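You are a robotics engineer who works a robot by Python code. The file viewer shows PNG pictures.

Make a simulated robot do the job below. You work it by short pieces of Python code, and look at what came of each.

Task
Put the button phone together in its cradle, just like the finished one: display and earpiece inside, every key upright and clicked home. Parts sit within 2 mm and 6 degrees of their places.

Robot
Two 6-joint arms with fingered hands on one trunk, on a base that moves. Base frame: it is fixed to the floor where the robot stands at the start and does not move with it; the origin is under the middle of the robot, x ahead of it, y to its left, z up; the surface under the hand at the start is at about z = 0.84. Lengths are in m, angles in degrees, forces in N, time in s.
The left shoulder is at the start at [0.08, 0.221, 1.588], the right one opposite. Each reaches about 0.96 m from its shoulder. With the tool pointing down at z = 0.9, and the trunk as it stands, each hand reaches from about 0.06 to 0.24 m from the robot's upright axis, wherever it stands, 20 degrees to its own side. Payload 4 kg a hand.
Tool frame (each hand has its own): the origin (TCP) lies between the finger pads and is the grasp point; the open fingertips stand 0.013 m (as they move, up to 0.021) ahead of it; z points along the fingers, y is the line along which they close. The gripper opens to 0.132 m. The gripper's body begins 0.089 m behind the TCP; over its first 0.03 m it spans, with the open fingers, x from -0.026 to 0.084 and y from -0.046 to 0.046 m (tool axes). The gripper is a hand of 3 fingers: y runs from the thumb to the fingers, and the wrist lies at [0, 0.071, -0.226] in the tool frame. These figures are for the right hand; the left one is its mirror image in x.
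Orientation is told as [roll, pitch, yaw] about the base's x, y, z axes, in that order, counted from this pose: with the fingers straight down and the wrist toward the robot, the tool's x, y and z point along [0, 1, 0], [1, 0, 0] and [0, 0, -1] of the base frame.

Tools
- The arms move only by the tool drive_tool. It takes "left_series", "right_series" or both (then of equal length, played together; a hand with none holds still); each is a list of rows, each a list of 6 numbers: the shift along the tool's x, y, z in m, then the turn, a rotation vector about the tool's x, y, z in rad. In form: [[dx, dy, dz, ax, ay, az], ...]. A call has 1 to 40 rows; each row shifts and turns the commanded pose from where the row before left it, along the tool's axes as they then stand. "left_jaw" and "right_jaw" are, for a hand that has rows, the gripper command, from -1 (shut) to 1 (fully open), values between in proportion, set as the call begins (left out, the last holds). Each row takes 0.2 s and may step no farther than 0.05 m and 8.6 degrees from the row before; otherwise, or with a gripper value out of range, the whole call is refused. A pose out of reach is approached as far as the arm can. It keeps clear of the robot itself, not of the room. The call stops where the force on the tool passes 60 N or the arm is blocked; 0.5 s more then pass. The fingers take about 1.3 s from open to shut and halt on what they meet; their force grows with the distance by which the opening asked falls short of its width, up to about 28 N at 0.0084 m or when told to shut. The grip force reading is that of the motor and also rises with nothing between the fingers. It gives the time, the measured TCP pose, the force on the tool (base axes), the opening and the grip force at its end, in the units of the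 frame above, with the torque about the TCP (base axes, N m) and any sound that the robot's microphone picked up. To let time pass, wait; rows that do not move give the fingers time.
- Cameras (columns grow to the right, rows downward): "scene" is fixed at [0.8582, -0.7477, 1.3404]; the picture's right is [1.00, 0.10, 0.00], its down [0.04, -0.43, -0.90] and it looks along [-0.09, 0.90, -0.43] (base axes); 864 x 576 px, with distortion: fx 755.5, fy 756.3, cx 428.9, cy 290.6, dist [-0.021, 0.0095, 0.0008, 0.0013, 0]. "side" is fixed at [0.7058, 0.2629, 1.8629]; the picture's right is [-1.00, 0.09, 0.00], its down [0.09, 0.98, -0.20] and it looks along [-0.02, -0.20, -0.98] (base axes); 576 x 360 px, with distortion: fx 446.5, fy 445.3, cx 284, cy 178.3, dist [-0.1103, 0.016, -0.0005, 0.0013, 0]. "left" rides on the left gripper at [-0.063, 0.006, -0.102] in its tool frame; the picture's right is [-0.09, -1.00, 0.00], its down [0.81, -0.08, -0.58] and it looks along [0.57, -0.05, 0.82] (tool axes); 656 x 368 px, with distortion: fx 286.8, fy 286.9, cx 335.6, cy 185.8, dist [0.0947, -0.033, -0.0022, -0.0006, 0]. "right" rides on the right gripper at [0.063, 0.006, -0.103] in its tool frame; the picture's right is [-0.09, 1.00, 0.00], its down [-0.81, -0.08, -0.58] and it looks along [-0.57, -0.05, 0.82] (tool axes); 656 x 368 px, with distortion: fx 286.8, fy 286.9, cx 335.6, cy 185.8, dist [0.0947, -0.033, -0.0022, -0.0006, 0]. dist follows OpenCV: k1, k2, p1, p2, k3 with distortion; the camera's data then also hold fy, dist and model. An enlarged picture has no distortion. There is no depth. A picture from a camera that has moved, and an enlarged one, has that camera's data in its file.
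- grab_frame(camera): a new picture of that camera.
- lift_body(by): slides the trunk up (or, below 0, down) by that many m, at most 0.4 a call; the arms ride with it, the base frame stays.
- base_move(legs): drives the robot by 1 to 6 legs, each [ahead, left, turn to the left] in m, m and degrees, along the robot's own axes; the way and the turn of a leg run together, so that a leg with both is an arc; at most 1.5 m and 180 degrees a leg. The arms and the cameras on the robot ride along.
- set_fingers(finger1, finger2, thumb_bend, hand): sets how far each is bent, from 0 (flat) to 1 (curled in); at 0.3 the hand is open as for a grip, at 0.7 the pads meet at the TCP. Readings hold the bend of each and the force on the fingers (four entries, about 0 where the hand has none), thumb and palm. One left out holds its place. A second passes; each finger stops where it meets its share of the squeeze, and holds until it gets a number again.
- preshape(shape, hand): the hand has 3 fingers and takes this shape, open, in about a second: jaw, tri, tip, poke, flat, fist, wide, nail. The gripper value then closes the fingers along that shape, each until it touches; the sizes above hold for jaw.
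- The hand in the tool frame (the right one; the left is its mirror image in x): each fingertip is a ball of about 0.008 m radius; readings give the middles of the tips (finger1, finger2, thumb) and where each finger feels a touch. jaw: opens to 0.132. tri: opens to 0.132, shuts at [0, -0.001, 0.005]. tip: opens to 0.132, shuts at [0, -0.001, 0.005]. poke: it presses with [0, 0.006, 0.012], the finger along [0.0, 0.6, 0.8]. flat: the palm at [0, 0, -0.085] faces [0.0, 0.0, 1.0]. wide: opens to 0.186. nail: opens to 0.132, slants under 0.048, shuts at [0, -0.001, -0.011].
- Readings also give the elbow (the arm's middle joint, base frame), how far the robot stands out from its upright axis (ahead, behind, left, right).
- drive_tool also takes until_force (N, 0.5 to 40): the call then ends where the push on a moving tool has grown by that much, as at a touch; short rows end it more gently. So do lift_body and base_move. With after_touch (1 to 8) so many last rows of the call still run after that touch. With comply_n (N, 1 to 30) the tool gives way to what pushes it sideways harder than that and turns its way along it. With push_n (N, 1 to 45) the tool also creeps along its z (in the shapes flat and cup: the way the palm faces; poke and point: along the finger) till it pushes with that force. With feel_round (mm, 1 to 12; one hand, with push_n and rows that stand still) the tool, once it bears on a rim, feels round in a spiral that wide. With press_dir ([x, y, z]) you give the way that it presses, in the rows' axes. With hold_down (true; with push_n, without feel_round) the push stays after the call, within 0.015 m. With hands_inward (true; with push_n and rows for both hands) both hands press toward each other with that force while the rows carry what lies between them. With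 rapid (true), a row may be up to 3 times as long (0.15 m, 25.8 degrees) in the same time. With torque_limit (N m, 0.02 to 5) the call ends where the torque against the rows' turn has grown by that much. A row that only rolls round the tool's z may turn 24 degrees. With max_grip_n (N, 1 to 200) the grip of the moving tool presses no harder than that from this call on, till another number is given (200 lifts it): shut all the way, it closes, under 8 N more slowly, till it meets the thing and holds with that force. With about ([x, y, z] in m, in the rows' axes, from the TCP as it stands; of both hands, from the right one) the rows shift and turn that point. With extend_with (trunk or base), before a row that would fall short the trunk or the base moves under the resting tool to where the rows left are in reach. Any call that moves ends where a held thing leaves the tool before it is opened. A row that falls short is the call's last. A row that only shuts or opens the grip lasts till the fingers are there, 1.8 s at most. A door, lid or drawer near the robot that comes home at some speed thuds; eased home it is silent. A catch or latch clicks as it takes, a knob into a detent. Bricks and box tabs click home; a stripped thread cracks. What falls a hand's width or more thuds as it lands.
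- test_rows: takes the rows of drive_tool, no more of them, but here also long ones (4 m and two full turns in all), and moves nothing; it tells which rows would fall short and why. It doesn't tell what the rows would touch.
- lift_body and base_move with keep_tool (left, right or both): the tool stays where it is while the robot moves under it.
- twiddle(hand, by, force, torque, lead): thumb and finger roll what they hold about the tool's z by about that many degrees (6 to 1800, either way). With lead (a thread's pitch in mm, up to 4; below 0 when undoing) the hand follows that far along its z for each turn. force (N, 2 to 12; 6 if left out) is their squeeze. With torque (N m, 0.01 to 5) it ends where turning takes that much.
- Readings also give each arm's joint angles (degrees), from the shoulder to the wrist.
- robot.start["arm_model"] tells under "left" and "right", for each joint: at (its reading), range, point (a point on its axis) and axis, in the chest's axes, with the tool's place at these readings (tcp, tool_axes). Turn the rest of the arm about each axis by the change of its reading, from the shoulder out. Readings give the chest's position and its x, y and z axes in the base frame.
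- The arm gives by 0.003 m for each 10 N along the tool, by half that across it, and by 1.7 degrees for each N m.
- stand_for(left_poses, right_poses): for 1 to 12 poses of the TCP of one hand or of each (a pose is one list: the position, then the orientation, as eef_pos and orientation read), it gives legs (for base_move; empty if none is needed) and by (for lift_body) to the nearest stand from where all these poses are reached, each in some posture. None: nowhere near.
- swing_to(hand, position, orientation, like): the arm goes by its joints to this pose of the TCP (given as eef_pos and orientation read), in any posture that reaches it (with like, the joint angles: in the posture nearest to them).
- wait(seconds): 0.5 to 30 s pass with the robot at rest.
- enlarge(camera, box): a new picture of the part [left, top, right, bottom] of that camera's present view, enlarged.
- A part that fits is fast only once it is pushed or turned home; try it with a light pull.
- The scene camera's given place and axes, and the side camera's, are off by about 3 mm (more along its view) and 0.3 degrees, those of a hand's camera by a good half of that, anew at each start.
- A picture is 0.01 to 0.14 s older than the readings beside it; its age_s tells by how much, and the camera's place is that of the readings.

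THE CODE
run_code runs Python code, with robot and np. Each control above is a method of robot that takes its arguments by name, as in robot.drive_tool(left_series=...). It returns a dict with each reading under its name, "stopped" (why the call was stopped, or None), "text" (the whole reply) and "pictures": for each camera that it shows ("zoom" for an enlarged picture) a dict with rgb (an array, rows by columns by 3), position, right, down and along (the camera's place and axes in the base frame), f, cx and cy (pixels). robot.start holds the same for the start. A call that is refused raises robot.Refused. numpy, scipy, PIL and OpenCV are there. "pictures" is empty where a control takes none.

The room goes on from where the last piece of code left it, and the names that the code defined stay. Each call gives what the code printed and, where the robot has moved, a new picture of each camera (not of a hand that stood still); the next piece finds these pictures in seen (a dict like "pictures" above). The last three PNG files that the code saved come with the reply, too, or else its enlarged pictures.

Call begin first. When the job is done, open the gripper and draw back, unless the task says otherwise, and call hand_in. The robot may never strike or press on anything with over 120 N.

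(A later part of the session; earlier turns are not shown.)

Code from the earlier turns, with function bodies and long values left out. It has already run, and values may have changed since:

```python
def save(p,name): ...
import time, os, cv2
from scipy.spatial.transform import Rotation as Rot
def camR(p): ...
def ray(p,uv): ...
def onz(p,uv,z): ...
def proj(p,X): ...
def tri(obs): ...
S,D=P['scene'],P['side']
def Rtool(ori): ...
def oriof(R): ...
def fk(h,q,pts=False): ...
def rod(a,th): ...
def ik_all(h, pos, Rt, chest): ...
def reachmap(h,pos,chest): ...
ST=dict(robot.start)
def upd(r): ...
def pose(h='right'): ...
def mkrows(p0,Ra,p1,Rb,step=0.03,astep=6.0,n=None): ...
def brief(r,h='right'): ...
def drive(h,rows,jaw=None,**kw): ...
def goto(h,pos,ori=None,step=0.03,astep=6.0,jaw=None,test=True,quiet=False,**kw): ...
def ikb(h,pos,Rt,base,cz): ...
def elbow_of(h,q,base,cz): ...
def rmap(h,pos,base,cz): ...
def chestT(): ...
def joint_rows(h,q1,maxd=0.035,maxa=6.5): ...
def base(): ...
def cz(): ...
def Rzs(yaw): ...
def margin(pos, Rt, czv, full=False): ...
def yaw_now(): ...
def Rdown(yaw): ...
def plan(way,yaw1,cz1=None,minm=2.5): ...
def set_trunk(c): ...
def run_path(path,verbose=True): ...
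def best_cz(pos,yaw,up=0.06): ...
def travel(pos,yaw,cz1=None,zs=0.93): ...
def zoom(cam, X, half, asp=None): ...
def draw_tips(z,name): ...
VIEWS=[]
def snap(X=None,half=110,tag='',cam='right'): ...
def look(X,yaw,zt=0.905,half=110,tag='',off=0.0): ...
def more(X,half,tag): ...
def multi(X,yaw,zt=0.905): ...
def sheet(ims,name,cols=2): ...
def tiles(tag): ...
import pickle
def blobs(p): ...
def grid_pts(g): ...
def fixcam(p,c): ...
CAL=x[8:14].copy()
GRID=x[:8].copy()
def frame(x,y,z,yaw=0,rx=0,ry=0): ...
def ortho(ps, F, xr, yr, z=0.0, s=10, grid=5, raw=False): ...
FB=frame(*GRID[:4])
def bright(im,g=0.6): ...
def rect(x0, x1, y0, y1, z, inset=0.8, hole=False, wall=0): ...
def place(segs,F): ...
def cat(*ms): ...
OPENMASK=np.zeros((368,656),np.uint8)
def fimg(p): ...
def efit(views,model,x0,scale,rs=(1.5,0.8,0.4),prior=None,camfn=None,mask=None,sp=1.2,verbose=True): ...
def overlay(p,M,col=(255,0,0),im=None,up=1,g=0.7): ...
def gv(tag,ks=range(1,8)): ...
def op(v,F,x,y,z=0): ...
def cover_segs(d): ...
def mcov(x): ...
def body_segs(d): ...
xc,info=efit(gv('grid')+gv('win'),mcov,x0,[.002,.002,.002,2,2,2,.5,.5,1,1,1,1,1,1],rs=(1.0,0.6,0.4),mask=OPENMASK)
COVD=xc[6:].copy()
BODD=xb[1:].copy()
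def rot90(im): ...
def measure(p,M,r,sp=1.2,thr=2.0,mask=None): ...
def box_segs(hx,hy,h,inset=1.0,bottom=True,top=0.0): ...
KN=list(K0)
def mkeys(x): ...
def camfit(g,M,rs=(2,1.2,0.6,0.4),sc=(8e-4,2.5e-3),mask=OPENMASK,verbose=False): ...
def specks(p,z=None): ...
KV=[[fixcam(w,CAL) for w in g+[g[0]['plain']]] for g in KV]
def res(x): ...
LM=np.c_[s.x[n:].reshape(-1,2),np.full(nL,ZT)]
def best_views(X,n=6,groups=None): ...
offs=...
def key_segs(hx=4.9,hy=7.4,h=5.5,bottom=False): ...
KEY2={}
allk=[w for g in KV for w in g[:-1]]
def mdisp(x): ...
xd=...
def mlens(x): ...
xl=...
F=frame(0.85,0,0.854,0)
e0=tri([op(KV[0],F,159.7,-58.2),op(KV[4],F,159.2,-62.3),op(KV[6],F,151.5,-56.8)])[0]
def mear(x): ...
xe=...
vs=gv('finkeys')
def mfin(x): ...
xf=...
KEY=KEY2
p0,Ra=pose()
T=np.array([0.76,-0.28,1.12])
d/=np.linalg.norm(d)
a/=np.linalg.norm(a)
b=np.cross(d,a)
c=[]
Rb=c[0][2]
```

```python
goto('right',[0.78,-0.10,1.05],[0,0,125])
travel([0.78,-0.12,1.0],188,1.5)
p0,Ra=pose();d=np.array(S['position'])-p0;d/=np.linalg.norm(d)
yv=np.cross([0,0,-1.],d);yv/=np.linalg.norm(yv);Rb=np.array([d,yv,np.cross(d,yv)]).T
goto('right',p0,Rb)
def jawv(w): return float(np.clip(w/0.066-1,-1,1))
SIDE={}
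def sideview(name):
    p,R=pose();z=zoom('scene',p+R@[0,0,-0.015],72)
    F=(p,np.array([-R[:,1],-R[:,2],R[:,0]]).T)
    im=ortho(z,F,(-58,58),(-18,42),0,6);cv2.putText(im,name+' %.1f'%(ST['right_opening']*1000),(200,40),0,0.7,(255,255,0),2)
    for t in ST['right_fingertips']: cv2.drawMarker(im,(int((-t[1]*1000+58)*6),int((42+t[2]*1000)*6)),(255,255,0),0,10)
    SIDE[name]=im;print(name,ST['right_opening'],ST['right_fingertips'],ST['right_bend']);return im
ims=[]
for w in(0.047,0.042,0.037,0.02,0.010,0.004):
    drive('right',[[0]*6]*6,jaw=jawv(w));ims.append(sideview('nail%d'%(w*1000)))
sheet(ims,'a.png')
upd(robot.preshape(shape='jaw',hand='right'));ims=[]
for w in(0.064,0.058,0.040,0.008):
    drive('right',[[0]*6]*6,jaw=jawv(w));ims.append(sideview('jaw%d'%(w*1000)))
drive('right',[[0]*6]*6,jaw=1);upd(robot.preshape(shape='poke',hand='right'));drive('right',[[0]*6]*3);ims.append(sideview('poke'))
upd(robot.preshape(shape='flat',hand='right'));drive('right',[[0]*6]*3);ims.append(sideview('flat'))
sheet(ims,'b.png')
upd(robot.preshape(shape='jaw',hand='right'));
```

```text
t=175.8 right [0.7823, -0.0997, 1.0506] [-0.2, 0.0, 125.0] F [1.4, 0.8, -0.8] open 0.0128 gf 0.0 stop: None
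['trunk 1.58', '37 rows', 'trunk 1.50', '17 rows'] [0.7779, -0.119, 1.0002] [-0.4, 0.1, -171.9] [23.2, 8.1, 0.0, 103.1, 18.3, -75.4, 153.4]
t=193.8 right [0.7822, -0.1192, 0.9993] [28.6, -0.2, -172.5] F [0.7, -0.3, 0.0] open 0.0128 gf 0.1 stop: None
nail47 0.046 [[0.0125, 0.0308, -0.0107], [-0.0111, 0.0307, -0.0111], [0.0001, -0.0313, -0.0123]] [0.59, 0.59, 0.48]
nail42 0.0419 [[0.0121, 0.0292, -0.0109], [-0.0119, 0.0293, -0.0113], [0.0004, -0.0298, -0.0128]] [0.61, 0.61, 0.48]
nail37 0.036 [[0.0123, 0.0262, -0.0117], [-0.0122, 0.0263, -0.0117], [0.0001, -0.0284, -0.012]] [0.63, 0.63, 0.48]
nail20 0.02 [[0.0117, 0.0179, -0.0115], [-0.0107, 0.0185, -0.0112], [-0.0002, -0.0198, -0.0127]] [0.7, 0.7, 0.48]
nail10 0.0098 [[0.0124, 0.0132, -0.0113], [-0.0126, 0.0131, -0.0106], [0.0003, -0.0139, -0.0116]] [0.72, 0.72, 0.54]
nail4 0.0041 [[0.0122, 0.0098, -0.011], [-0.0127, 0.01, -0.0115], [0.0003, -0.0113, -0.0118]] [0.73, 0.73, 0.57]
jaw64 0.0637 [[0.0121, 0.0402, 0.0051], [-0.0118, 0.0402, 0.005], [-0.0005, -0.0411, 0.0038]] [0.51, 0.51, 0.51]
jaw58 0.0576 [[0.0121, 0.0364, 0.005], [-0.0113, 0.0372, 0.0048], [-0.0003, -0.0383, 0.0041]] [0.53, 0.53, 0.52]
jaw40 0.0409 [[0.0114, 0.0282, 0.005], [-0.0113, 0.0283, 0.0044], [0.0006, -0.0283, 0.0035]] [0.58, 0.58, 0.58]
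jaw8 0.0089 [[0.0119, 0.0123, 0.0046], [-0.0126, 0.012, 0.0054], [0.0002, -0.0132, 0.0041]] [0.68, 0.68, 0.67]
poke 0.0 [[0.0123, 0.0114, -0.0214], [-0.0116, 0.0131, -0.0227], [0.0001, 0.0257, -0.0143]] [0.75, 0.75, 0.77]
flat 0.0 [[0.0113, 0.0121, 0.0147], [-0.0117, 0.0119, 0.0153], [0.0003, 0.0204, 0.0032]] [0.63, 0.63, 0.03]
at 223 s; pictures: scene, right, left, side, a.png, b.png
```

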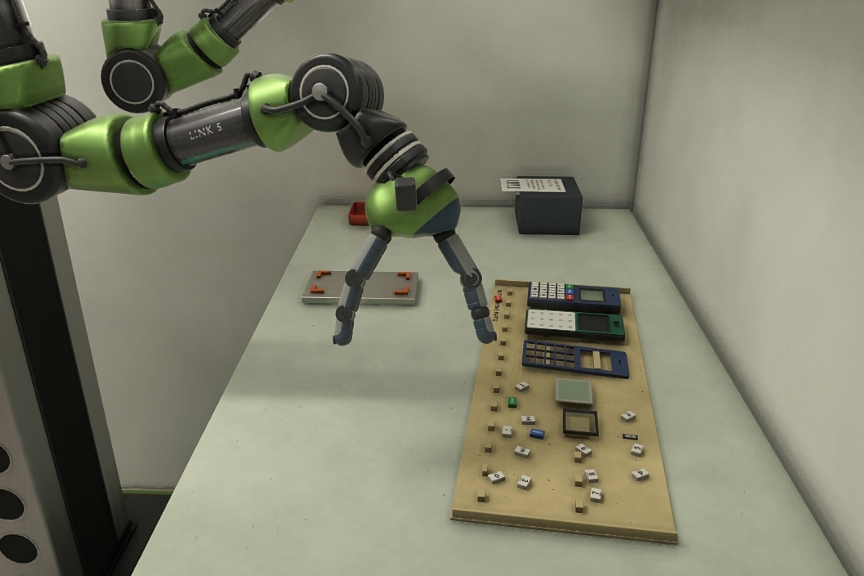

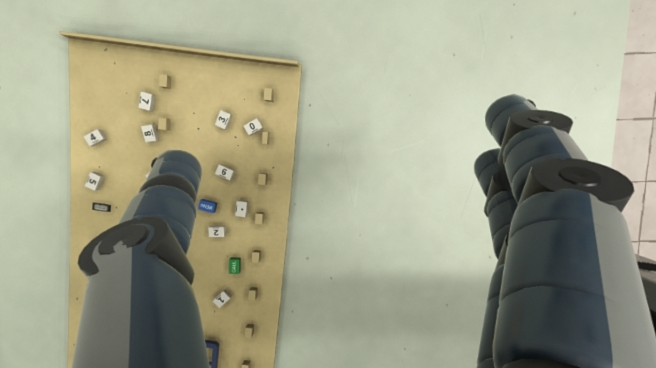

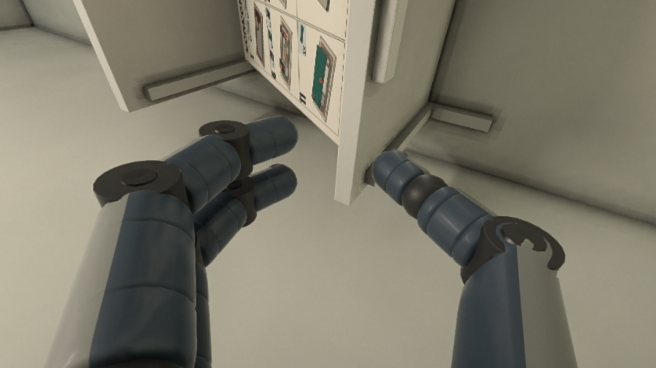

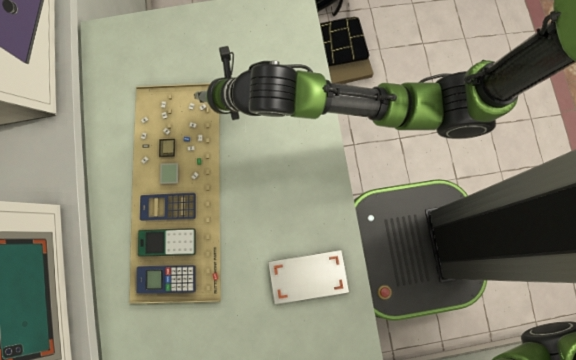

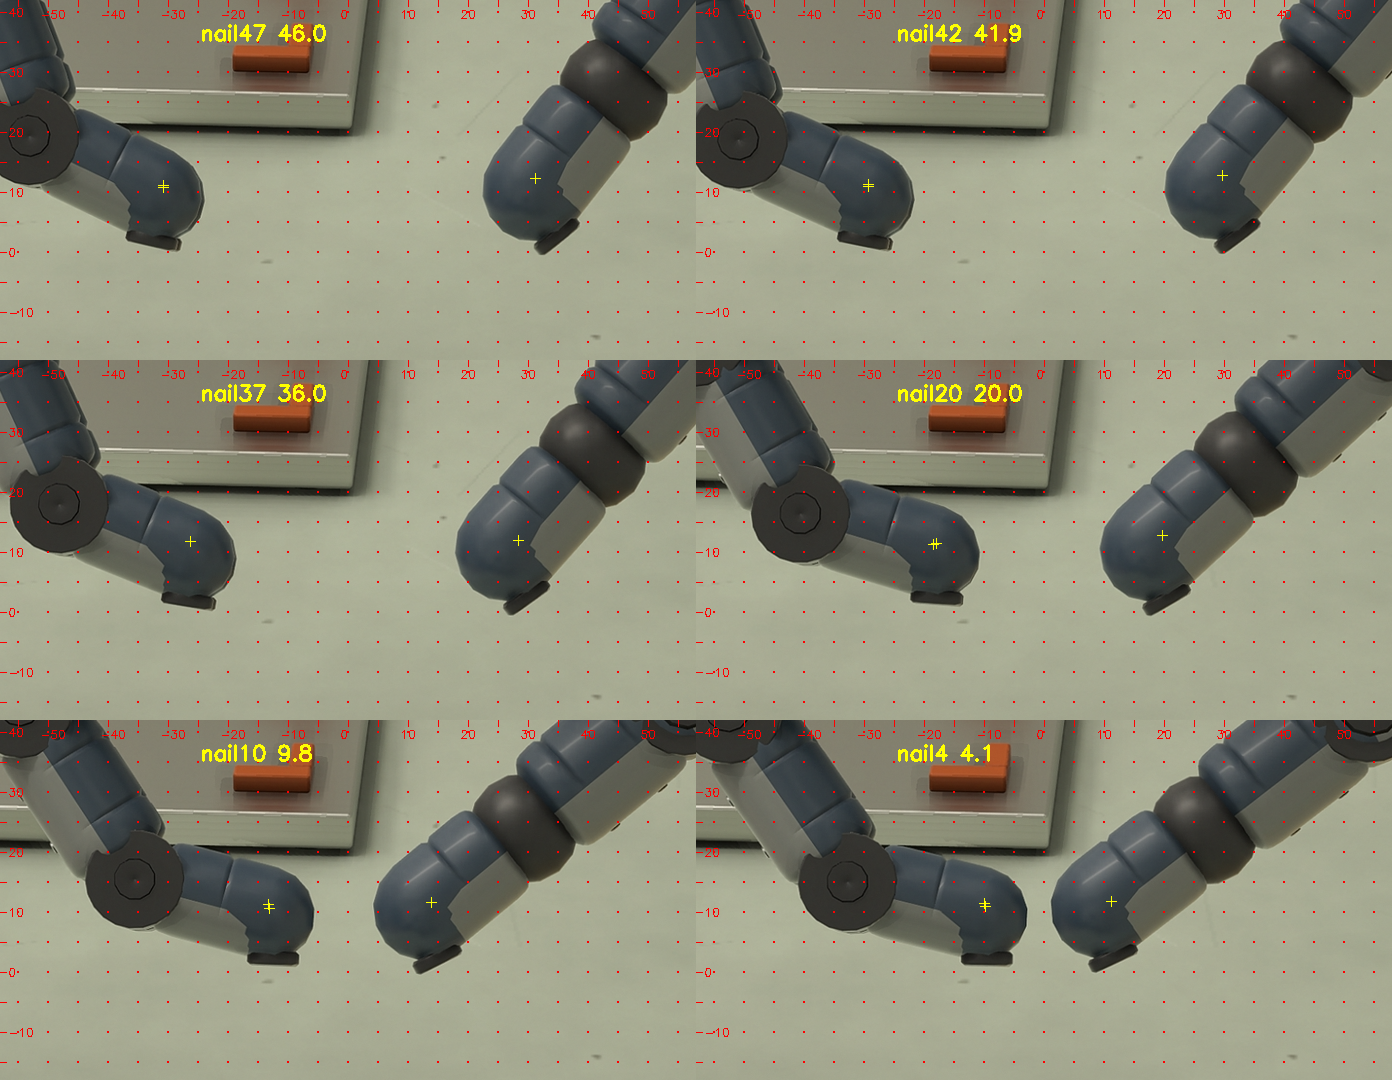

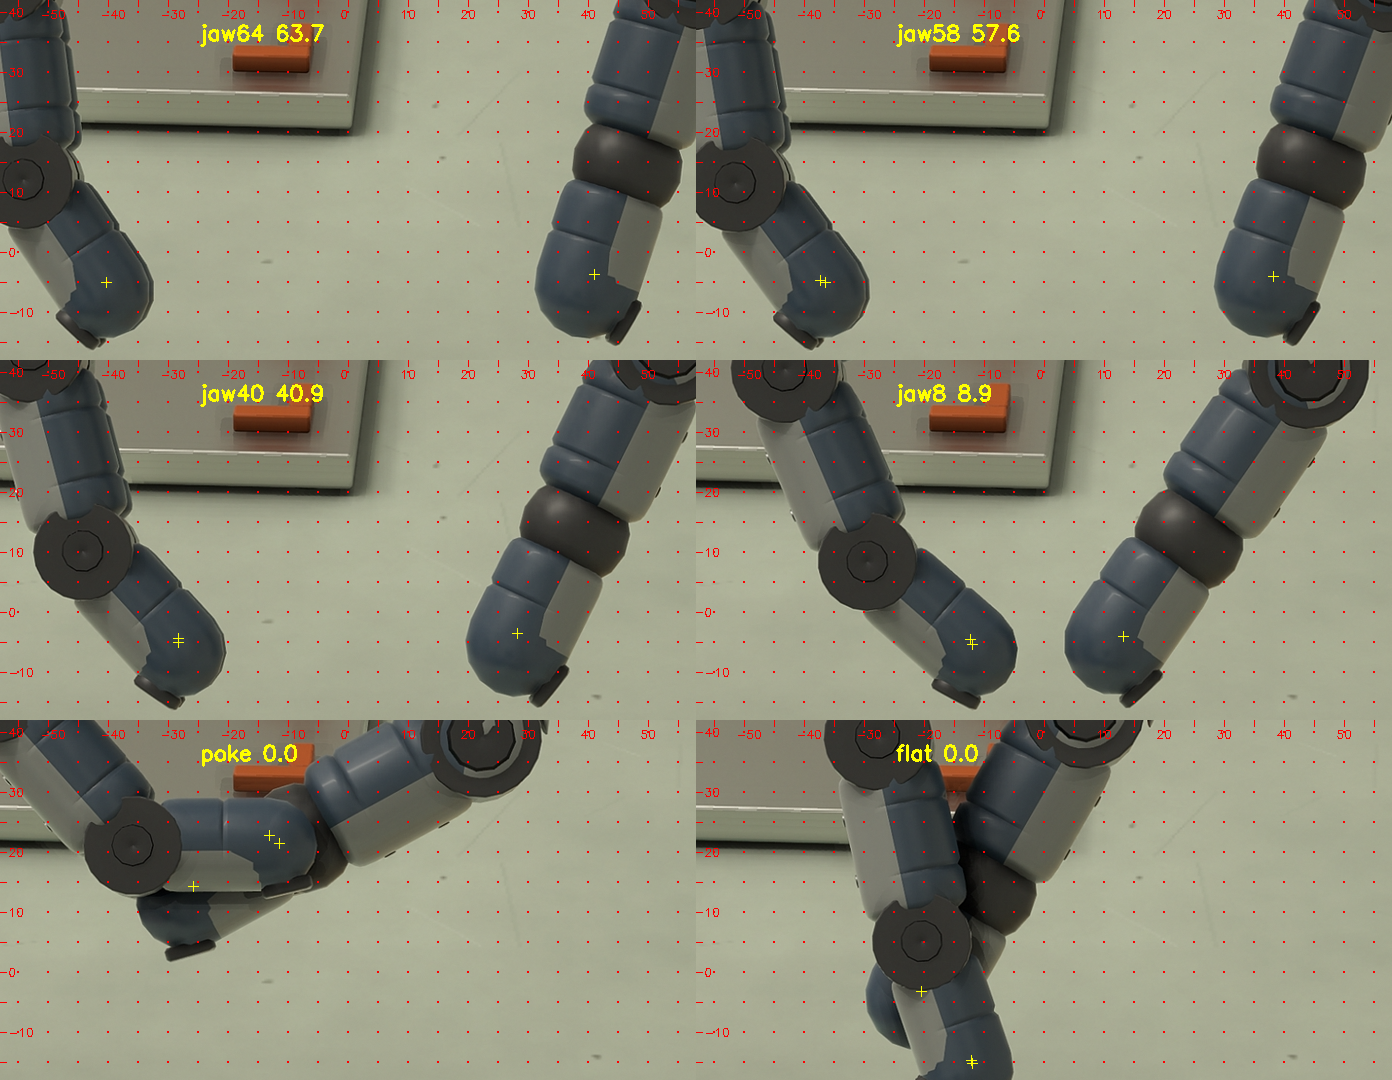

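```python
goto('right',pose()[0],[0,0,190],jaw=1)
def look(X,yaw,zt=0.905,half=110,tag='',off=0.0):
    X=np.array(X,float);R=Rdown(yaw)
    h=zt+0.103-X[2]
    pos=X-R@np.array([0.063-h*0.695+off,0.006-h*0.05,0]);pos[2]=zt
    c,m=best_cz(pos,yaw,0.0)
    if m<3: raise RuntimeError('unreachable %s %s'%(pos,m))
    travel(pos,yaw,c,zs=zt)
    upd(robot.wait(seconds=0.5))
    z=snap(X,half,tag);VIEWS.append(z);return z
def group(Xs=None,half=70,boxes=None):
    g=snap();out=[]
    if boxes is None:
        boxes=[]
        for X in Xs:
            u,v=proj(g,X)[0];hh=half*368/656
            if not(0<u<656 and 0<v<368): continue
            u=np.clip(u,half,656-half);v=np.clip(v,hh,368-hh);boxes.append([float(u-half),float(v-hh),float(u+half),float(v+hh)])
    for b in boxes:
        z=robot.enlarge(camera='right',box=b)['pictures']['zoom'];z['tcp']=g['tcp'];out.append(z)
    return [fixcam(w,CAL) for w in out+[g]]
CC=[[0.72,0.26,0.862],[0.716,0.32,0.862],[0.588,0.252,0.862],[0.584,0.312,0.862]]
CV=[]
for X,yaw in[([0.64,0.285,0.86],250),([0.63,0.285,0.86],273),([0.60,0.285,0.86],275),([0.64,0.285,0.86],305),([0.65,0.285,0.86],345)]:
    try:
        look(X,yaw,0.915,tag='cr');CV.append(group(CC))
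    except RuntimeError as e: print(e)
sheet([g[-1] for g in CV],'a.png');sheet(CV[1][:-1],'b.png')
```

```text
t=224.2 right [0.7804, -0.1201, 0.998] [0.1, 0.3, -170.1] F [-0.3, -1.0, -0.2] open 0.132 gf 0.2 stop: None
['17 rows'] [0.6831, 0.2668, 0.9167] [-0.4, -0.1, -110.4] [-24.8, 2.6, 0.0, 95.8, 27.1, -68.6, 135.7]
['5 rows'] [0.6778, 0.2871, 0.9132] [0.4, -0.1, -86.7] [-25.3, 6.4, 0.0, 91.0, 35.9, -79.4, 114.4]
['3 rows'] [0.6467, 0.287, 0.9149] [-0.1, 0.0, -84.9] [-27.3, 2.9, 0.0, 95.3, 35.9, -80.3, 115.3]
['6 rows'] [0.6799, 0.3092, 0.9155] [-0.2, -0.1, -55.3] [-27.0, 14.8, 0.0, 80.3, 40.0, -96.7, 90.0]
['trunk 1.58', '8 rows'] [0.6644, 0.3303, 0.9165] [0.2, 0.2, -14.6] [-31.8, 25.0, 0.0, 52.6, 30.5, -103.7, 50.2]
at 240 s; pictures: scene, right, left, side, a.png, b.png
```

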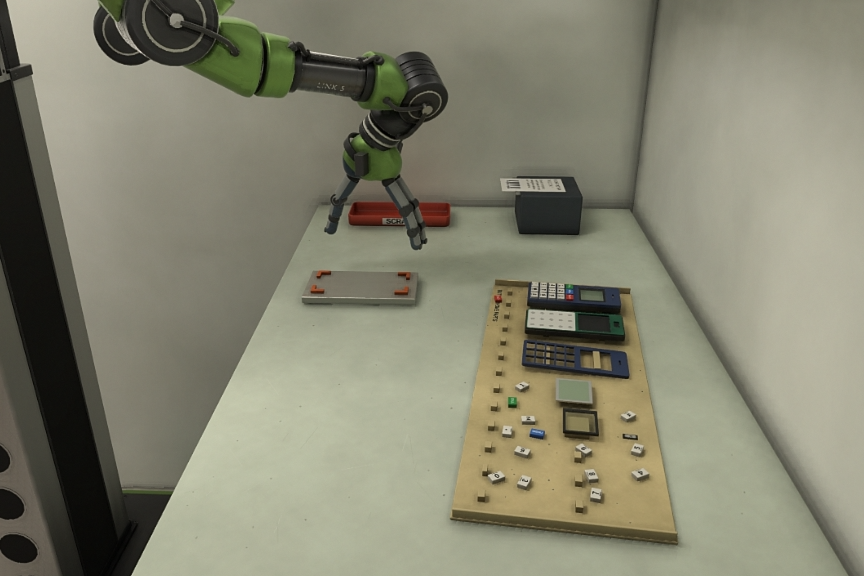

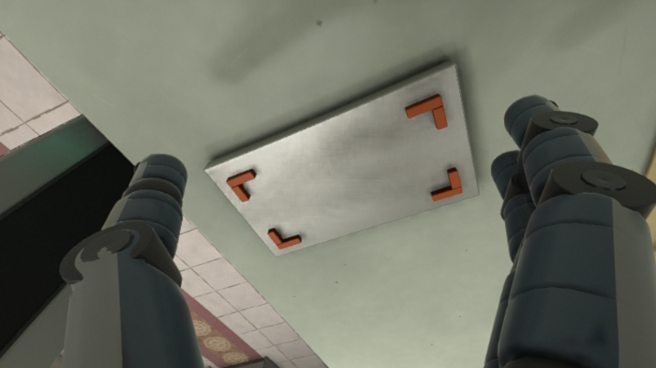

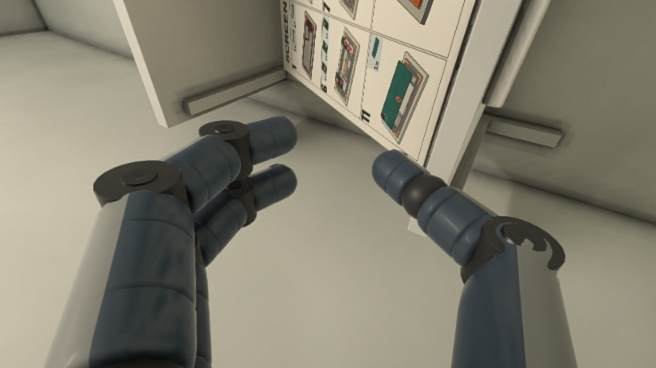

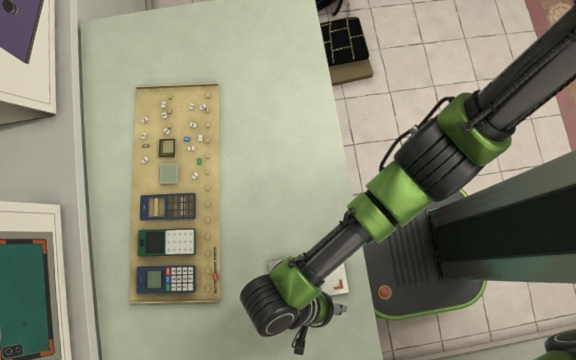

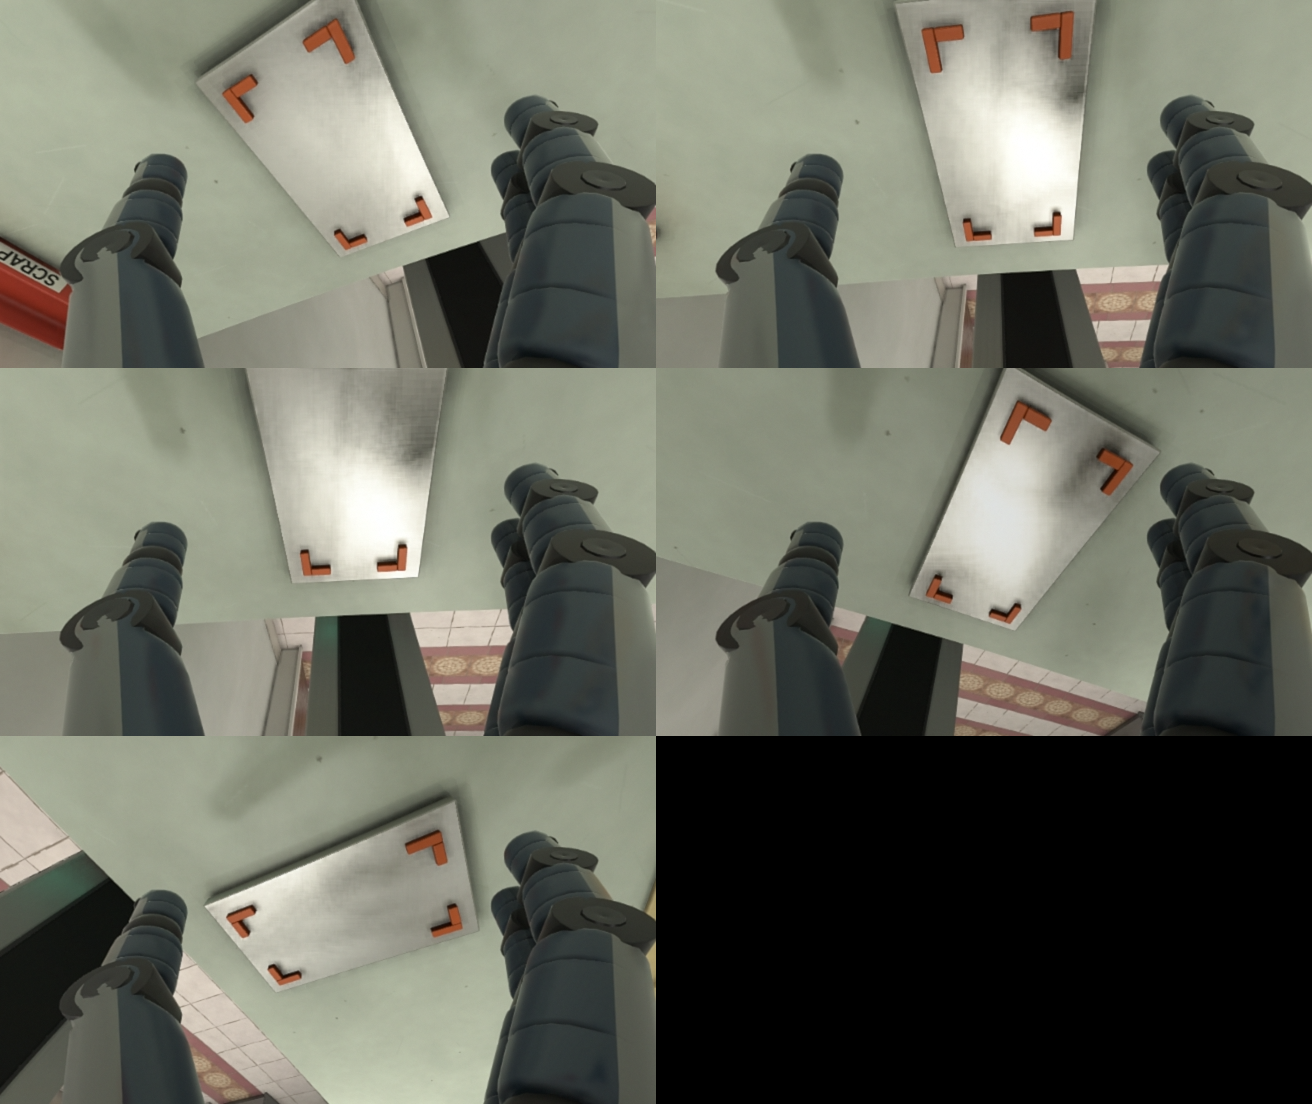

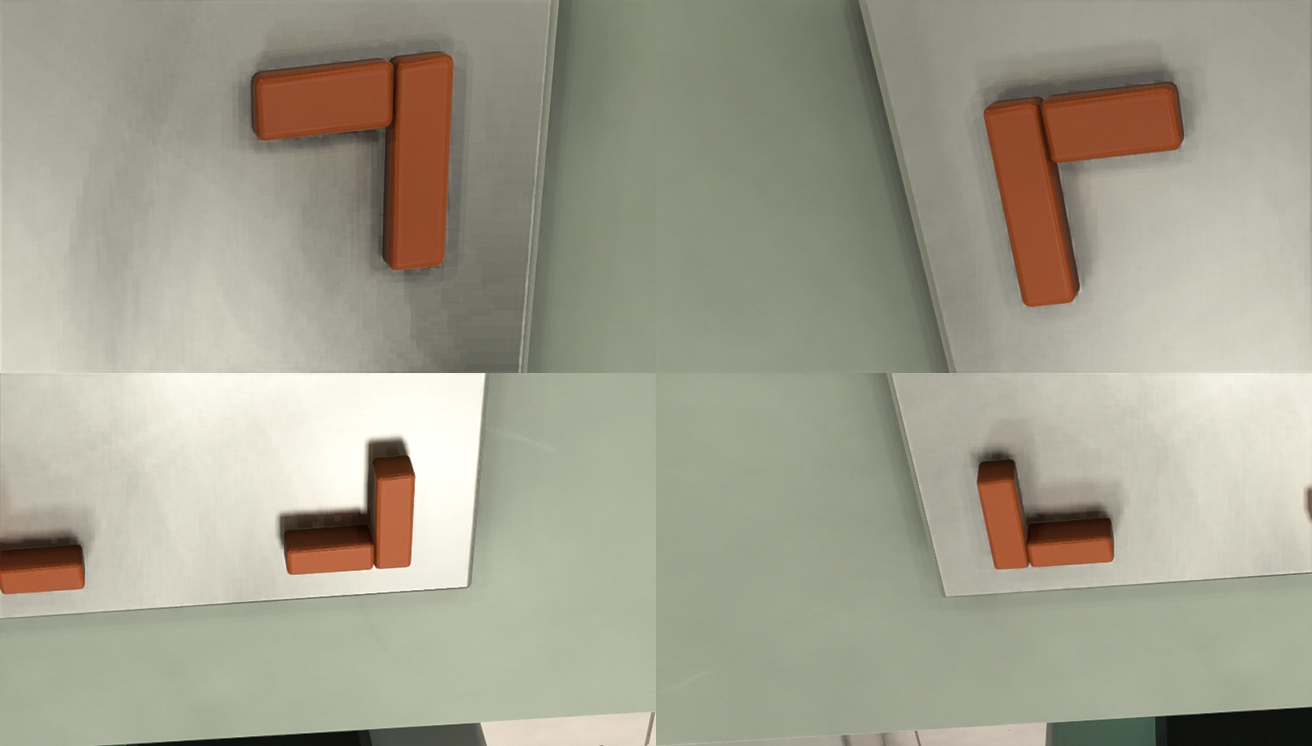

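```python
for a,b in[((210,0),(0,0))]: pass
g0,g1,g3,g4=CV[0][-1],CV[1][-1],CV[3][-1],CV[4][-1]
print('plate corner',tri([(g0,(449,216)),(g1,(417,239)),(g3,(359,261)),(g4,(205,170))]),tri([(g0,(342,256)),(g1,(300,246)),(g3,(254,226)),(g4,(277,255))]))
print('bracket',tri([(g0,(335,19)),(g1,(417,12)),(g3,(476,96)),(g4,(442,95))]))
FR=frame(0.652,0.287,0.86,0)
sheet([ortho(CV[k],FR,(-90,90),(-52,52),0,7) for k in(1,4)],'a.png',1)
```

```text
plate corner (array([0.5394, 0.2379, 0.8162]), [12.96, 21.78, 31.04, 64.82]) (array([0.6246, 0.3069, 0.9122]), [14.08, 3.16, 20.84, 14.35])
bracket (array([0.7261, 0.2567, 0.823 ]), [6.74, 16.18, 24.43, 46.06])
at 240 s; pictures: a.png
```

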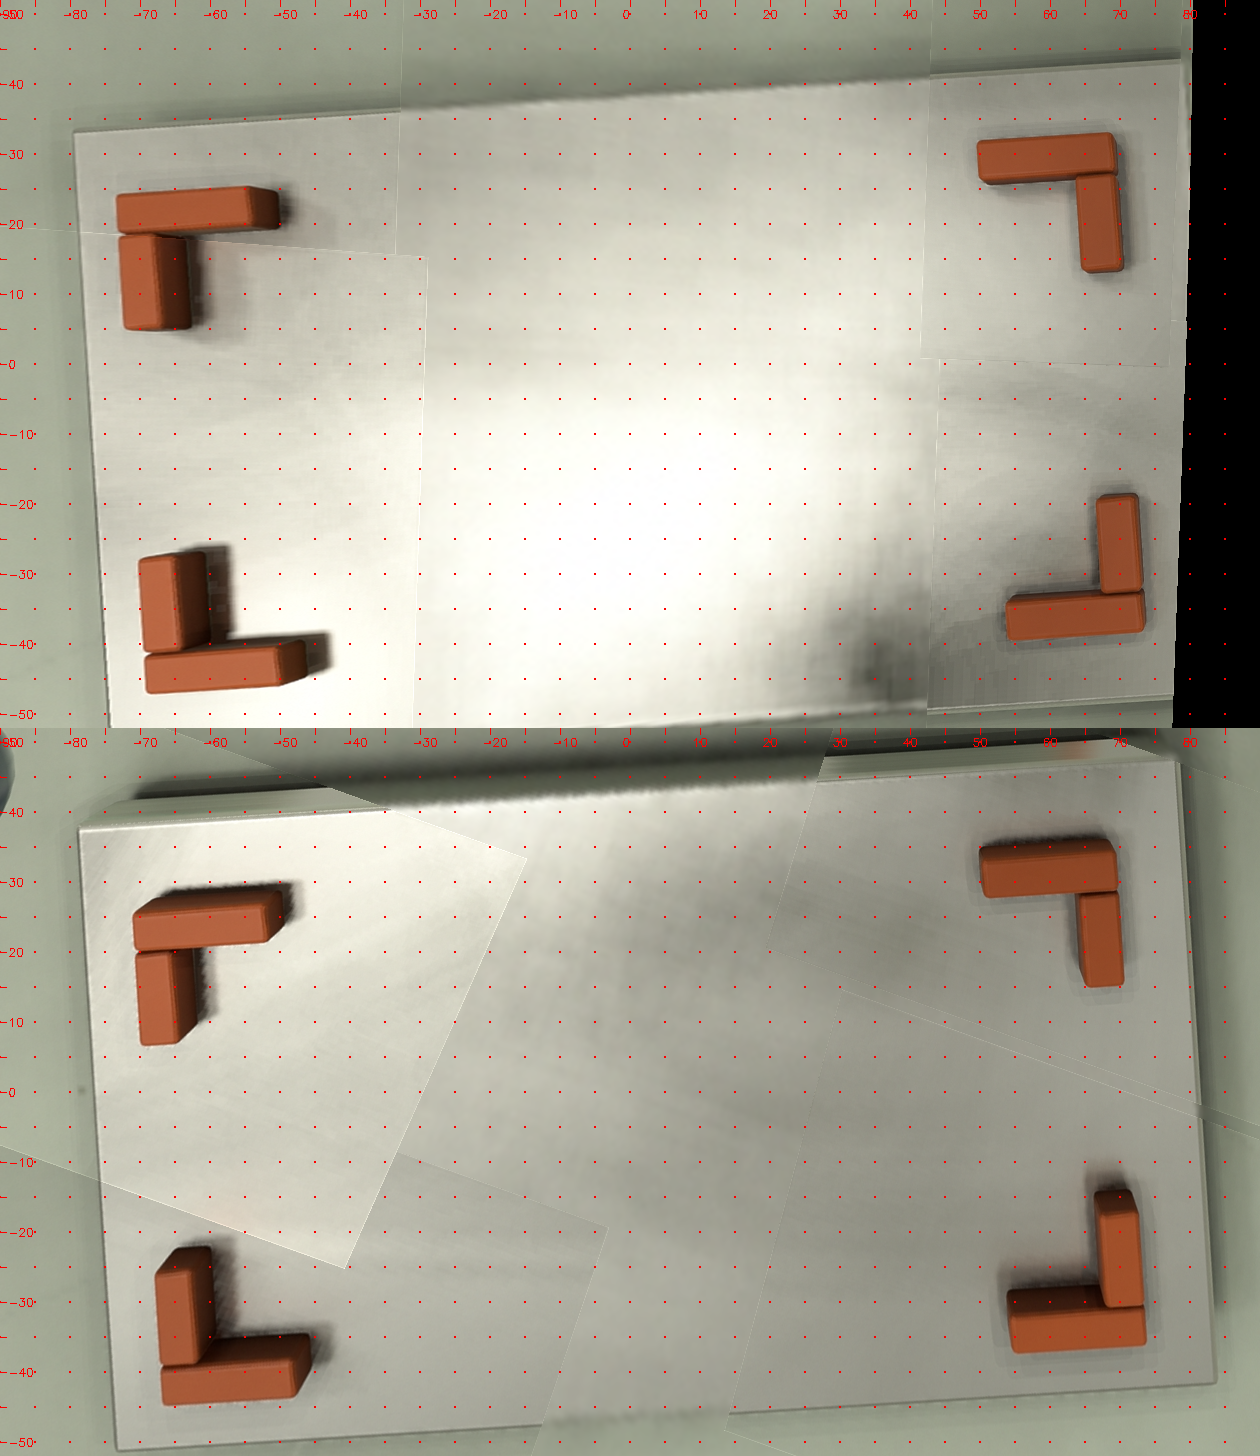

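```python
def cradle_segs(ax,ay,w=5.9,h=4.0,px=79.5,py=45):
    s=[]
    for sx in(1,-1):
        for sy in(1,-1):
            def seg(a,b,n): 
                return [((sx*a[0],sy*a[1],0),(sx*b[0],sy*b[1],0),(sx*n[0],sy*n[1],0),h),((sx*a[0],sy*a[1],-h),(sx*b[0],sy*b[1],-h),(sx*n[0],sy*n[1],0),-h)]
            s+=seg((ax-13,ay+w),(ax+w-1,ay+w),(0,1))+seg((ax+w,ay-13),(ax+w,ay+w-1),(1,0))+seg((ax-13,ay),(ax-1,ay),(0,-1))+seg((ax,ay-13),(ax,ay-1),(-1,0))
    return s
def measure_tops(M): return M
def mcr(x):
    s=cradle_segs(x[4],x[5],x[6],x[7])
    # rounded edges: use far (silhouette) top edges and near bottom edges only
    s=[(a,b,n,(w if w<0 else 0.3)) for a,b,n,w in s]
    return place(s,frame(*x[:4]))
def sil(M,v):
    A,B,N,Wl=M;vis=((v['position']-(A+B)/2)*N).sum(1)>0;k=(Wl[:,2]>1e-9)==vis;return k
def efit2(groups,model,x0,scale,rs,camsd=(8e-4,2.5e-3),**kw):
    views=[];gi=[]
    for k,g in enumerate(groups):
        for w in (g[:-1] if len(g)>1 else g): views.append(w);gi.append(k)
    n=len(x0);X0=np.r_[x0,np.zeros(6*len(groups))];sc=np.r_[scale,([camsd[0]]*3+[camsd[1]]*3)*len(groups)]
    x,info=efit(views,lambda x:model(x[:n]),X0,sc,rs=rs,camfn=lambda v,x,k:fixcam(v,x[n+6*gi[k]:n+6*gi[k]+6]),**kw)
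    E=x[n:].reshape(-1,6);info['E']=E;info['groups']=[[fixcam(w,e) for w in g] for g,e in zip(groups,E)]
    return x[:n],info
_measure1=measure
SILONLY=[False]
def measure(p,M,r,sp=1.2,thr=2.0,mask=None):
    if not SILONLY[0]: return _measure1(p,M,r,sp,thr,mask)
    keep=np.where(sil(M,p))[0]
    Wl=M[3][keep]*1e-4
    m=_measure1(p,(M[0][keep],M[1][keep],M[2][keep],Wl),r,sp,thr,mask)
    if m is not None: m['si']=keep[m['si']]
    return m
SILONLY[0]=True
xr,info=efit2(CV,mcr,[0.653,0.2825,0.8612,3.4,65.3,29.8,6,4],[.002,.002,.002,1,1,1,.3,1],rs=(2.5,1.5,0.8,0.4),mask=OPENMASK,sp=1.0)
SILONLY[0]=False
print(xr[:3]*1000,xr[3:],(info['E']*1000).round(2))
G=info['groups'];sheet([overlay(w,mcr(xr),(0,255,255)) for w in G[1][:4]+G[4][:2]],'a.png')
vs=gv('domes')+gv('bodytop')
xs,info=efit(vs,lambda x:place(rect(x[0],x[1],-x[2],x[2],-x[3],4.5,False,7)+rect(x[0],x[1],-x[2],x[2],-x[4],4.5,False,-7),FB),[-34,96,29.2,2,9],[1,1,1,1,1],rs=(0.6,0.4),mask=OPENMASK);print(xs,info['sd'])
```

```text
edges 1040 inliers 0.80
[653.2097 281.2182 861.    ] [ 3.5837 64.8803 30.1875  5.7771  4.0891] [[ 0.74  0.72 -0.22  1.53 -1.71 -1.53]
 [ 0.04 -2.36  0.83 -7.71 -2.5   0.03]
 [-0.57  0.18  0.65 -0.58  0.03  0.54]
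 [-1.06  0.12 -0.54 -0.38  1.26  0.08]
 [ 0.36  1.42 -0.7  -0.18 -0.14 -0.92]]
edges 1690 inliers 0.65
[-33.9814  96.9071  29.648    1.9247   9.0362] [0.0119 0.0187 0.0038 0.0086 0.0225]
at 240 s; pictures: a.png
```

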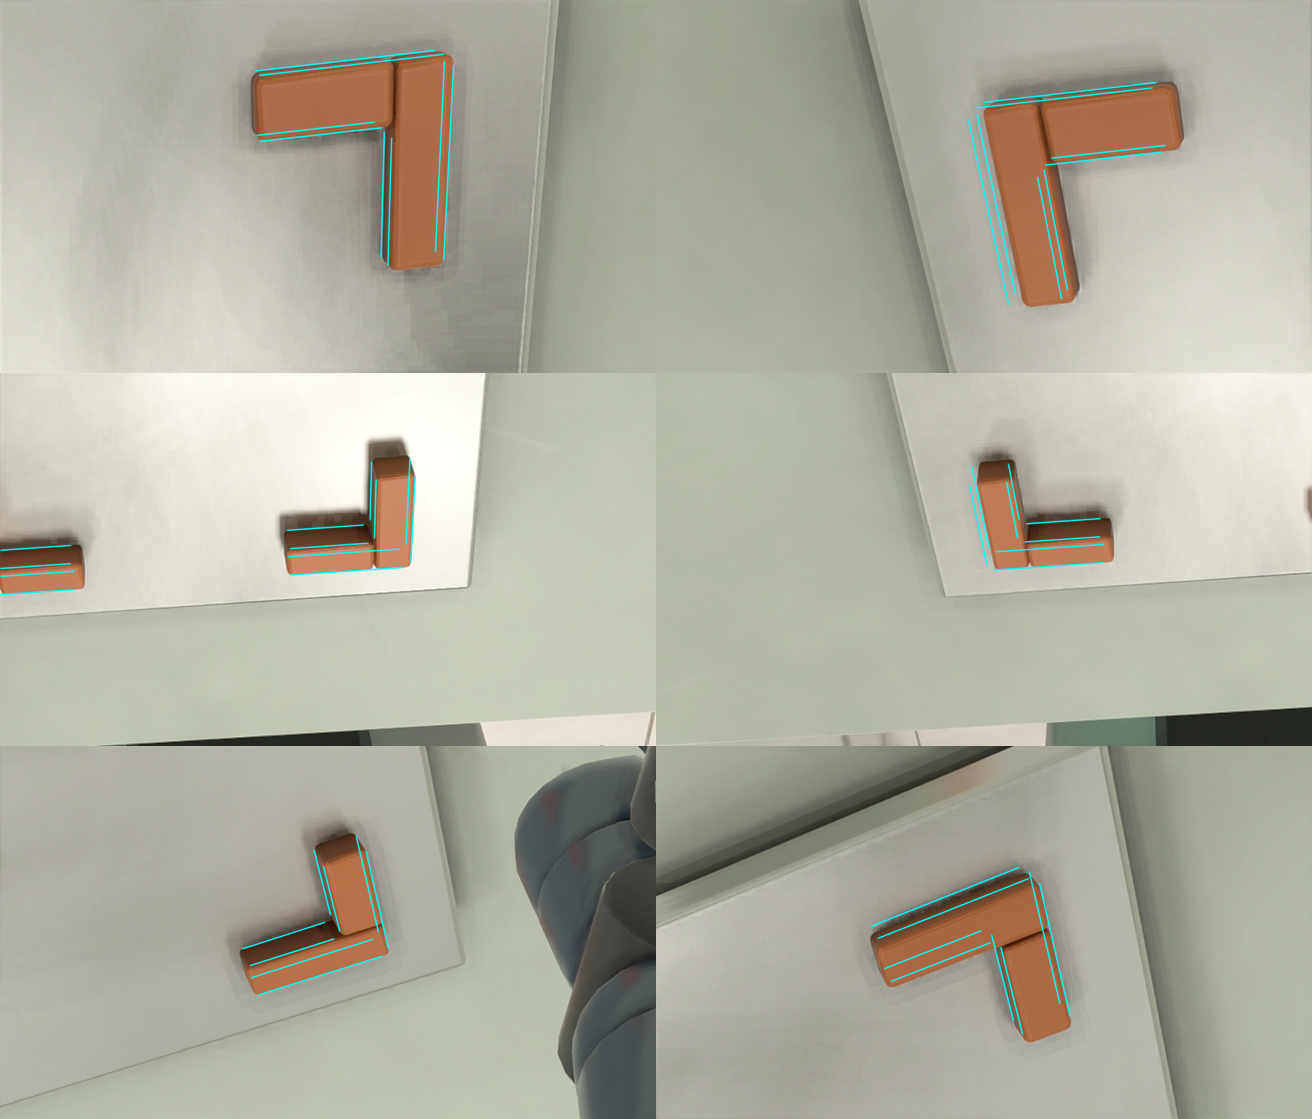

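```python
FEAT=['rgb']
def fimg(p):
    m=FEAT[0];c=p.setdefault('_fc',{})
    if m not in c:
        im=p['rgb'].astype(np.float32)
        if m=='rgb': f=(im/255.)**0.6*255
        else:
            im=cv2.GaussianBlur(im,(0,0),0.5)+6;s=im.sum(2,keepdims=True);ch=im/s
            if m=='orange': v=np.clip((im[...,0]-im[...,1]-8)/25,0,1)*0.5+np.clip((ch[...,0]-ch[...,1]-0.04)/0.12,0,1)*0.5;f=np.dstack([v*80,v*0,v*0])
            elif m=='chroma': f=np.dstack([ch[...,0]*500,ch[...,1]*500,ch[...,2]*500])
        c[m]=cv2.GaussianBlur(f.astype(np.float32),(0,0),0.8)
    return c[m]
SILONLY[0]=True;FEAT[0]='orange'
xr,info=efit2(CV,mcr,[0.653,0.2825,0.8612,3.5,65.3,29.9,6,4],[.002,.002,.002,1,1,1,.3,1],rs=(3,1.5,0.8,0.4),mask=OPENMASK,sp=1.0)
SILONLY[0]=False;FEAT[0]='rgb'
print(xr[:3]*1000,xr[3:],(info['E']*1000).round(2))
G=info['groups'];sheet([overlay(w,mcr(xr),(0,255,255)) for w in G[1][:4]+G[4][:2]],'a.png')
```

```text
edges 1127 inliers 0.91
[652.424  279.9282 859.2704] [ 3.5538 65.5438 30.0405  5.771   4.3119] [[-0.33  0.04  0.5  -1.76  0.75  0.35]
 [ 0.12 -1.04  0.61 -0.32 -0.13 -0.05]
 [-0.32  0.16 -0.53 -0.44  0.25  1.41]
 [-0.75 -0.06 -0.26 -0.6   0.56  0.33]
 [ 0.09  1.43 -0.33  0.89 -1.47 -0.8 ]]
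at 240 s; pictures: a.png
```

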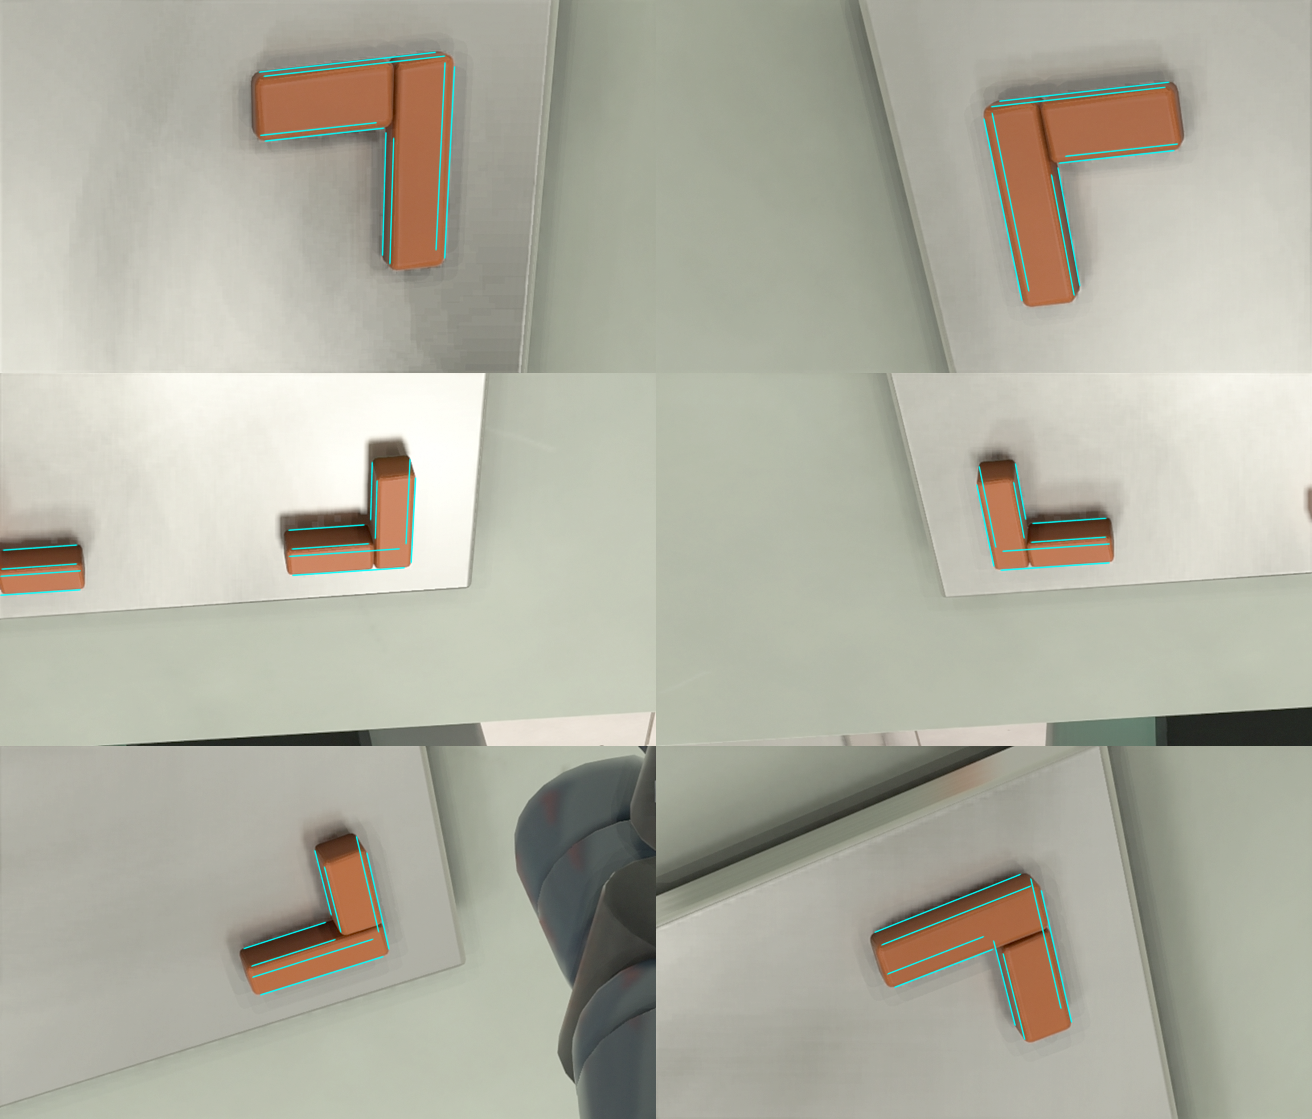

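```python
CRD=xr[4:].copy();FCR=frame(*xr[:4])
ts=[];Rs=[]
seenpos=[]
for v in VIEWS:
    p,R=v['tcp']
    if any(np.allclose(v['position'],q,atol=3e-4) for q in seenpos): continue
    seenpos.append(v['position']);ts.append(R.T@(v['position']-p));Rs.append(R.T@camR(v))
print(len(ts),np.mean(ts,0)*1000,np.std(ts,0)*1000)
Rn=Rot.from_matrix(Rs).mean().as_matrix();print(Rn)
tn=np.array([0.0628,0.006,-0.1027])
CAM_T=tn+Rn@CAL[:3];CAM_R=Rn@Rot.from_rotvec(CAL[3:]).as_matrix();print(CAM_T*1000)
def tcp_of(v):
    R=camR(v)@CAM_R.T;return np.array(v['position'])-R@CAM_T,R
def setcam(g,f):
    for w in g:
        for a in('position','right','down','along'): w[a]=f[a]
def localize(g,M,rs=(2,1.0,0.5,0.35),feat='rgb',silo=False,mask=None,sp=1.2,sc=(1e-3,2.5e-3)):
    FEAT[0]=feat;SILONLY[0]=silo
    try: e,info=efit(g[:-1] if len(g)>1 else g,lambda x:M,np.zeros(6),[sc[0]]*3+[sc[1]]*3,rs=rs,camfn=lambda v,x,k:fixcam(v,x),mask=mask,verbose=False,sp=sp)
    finally: FEAT[0]='rgb';SILONLY[0]=False
    setcam(g,fixcam(g[0],e));info['e']=e;return info
def step(dp,dR=None,Rnow=None,n=None,settle=2,**kw):
    # dp: world shift of the TCP ; dR: world rotation matrix about the TCP
    R=pose()[1] if Rnow is None else Rnow
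    Rb=R if dR is None else dR@R
    rows=mkrows(np.zeros(3),R,np.array(dp,float),Rb,0.01,3,n)
    return drive('right',rows+[[0]*6]*settle,**kw)
def show(p,R,tag=''): print(tag,(p*1000).round(2),oriof(R).round(2))
def dome_segs():
    s=[]
    for i in range(5):
        for j in range(3):
            cx,cy=(i-2)*12.5,(j-1)*17.47
            for k in range(8):
                a=k*np.pi/4+np.pi/8;c=np.array([cx+2.6*np.cos(a),cy+2.6*np.sin(a)]);t=np.array([-np.sin(a),np.cos(a)])*0.3
                s.append(((*(c-t),0),(*(c+t),0),(0,0,1),0))
    return s
MB=place(body_segs(BODD),FB)
BC=FB[0]+FB[1]@[0.031,0,0]
YB=GRID[3]+270
travel([BC[0],BC[1],0.895],YB,best_cz([BC[0],BC[1],0.863],YB,0.04)[0],zs=0.90)
drive('right',[[0]*6]*6,jaw=jawv(0.065))
def bodyview(F):
    return group([F[0]+F[1]@np.array(a)/1000 for a in([0,0,0],[57,0,0],[85,0,0])],half=115)
for d in([0,0,0],[0.001,0,0],[0.0003,0,0],[-0.0003,0,0],[0,0.0005,0],[0,-0.0005,0],[0,0,-0.001],[0,0,-0.01],[0,0,0]):
    step(d);g=bodyview(FB);pr=tcp_of(g[0])[0];info=localize(g,MB);p,R=tcp_of(g[0]);show(p,R,str(d));print('   read',pose()[0]*1000,info['n'],round(info['inl'],2))
sheet([overlay(w,MB) for w in g],'a.png')
```

```text
26 [  62.8731    5.8678 -102.0417] [1.0142 1.105  0.8448]
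[[-0.0927 -0.814  -0.5735]
 [ 0.9957 -0.0756 -0.0536]
 [ 0.0003 -0.576   0.8175]]
[  60.7504    5.4486 -102.7658]
['12 rows', 'trunk 1.32', '8 rows'] [0.9633, 0.1741, 0.8946] [0.0, 0.0, -93.0] [-4.5, 49.6, 0.0, 48.7, 39.2, -89.2, 103.7]
[0, 0, 0] [962.82 174.04 894.63] [  0.44   0.14 -92.98]
   read [963.4 174.3 894.5] 537 0.88
[0.001, 0, 0] [963.71 173.86 892.42] [ -0.64   0.38 -93.17]
   read [964.4 174.4 894.3] 731 0.75
[0.0003, 0, 0] [963.63 173.86 892.31] [ -0.64   0.38 -93.17]
   read [964.3 174.4 894.1] 735 0.75
[-0.0003, 0, 0] [963.65 173.86 892.33] [ -0.65   0.39 -93.16]
   read [964.3 174.4 894.2] 724 0.76
[0, 0.0005, 0] [963.65 173.86 892.33] [ -0.64   0.37 -93.16]
   read [964.3 174.4 894.2] 723 0.76
[0, -0.0005, 0] [963.64 173.87 892.33] [ -0.64   0.37 -93.16]
   read [964.3 174.4 894.2] 727 0.76
[0, 0, -0.001] [963.95 174.04 891.56] [ -0.62   0.44 -93.21]
   read [964.3 173.9 893.8] 709 0.72
[0, 0, -0.01] [963.49 174.66 880.86] [ -0.65   0.16 -93.03]
   read [964.1 172.7 883.5] 603 0.81
[0, 0, 0] [963.29 174.66 880.8 ] [ -0.67   0.2  -93.05]
   read [963.9 172.7 883.5] 604 0.8
at 259 s; pictures: scene, right, left, side, a.png
```

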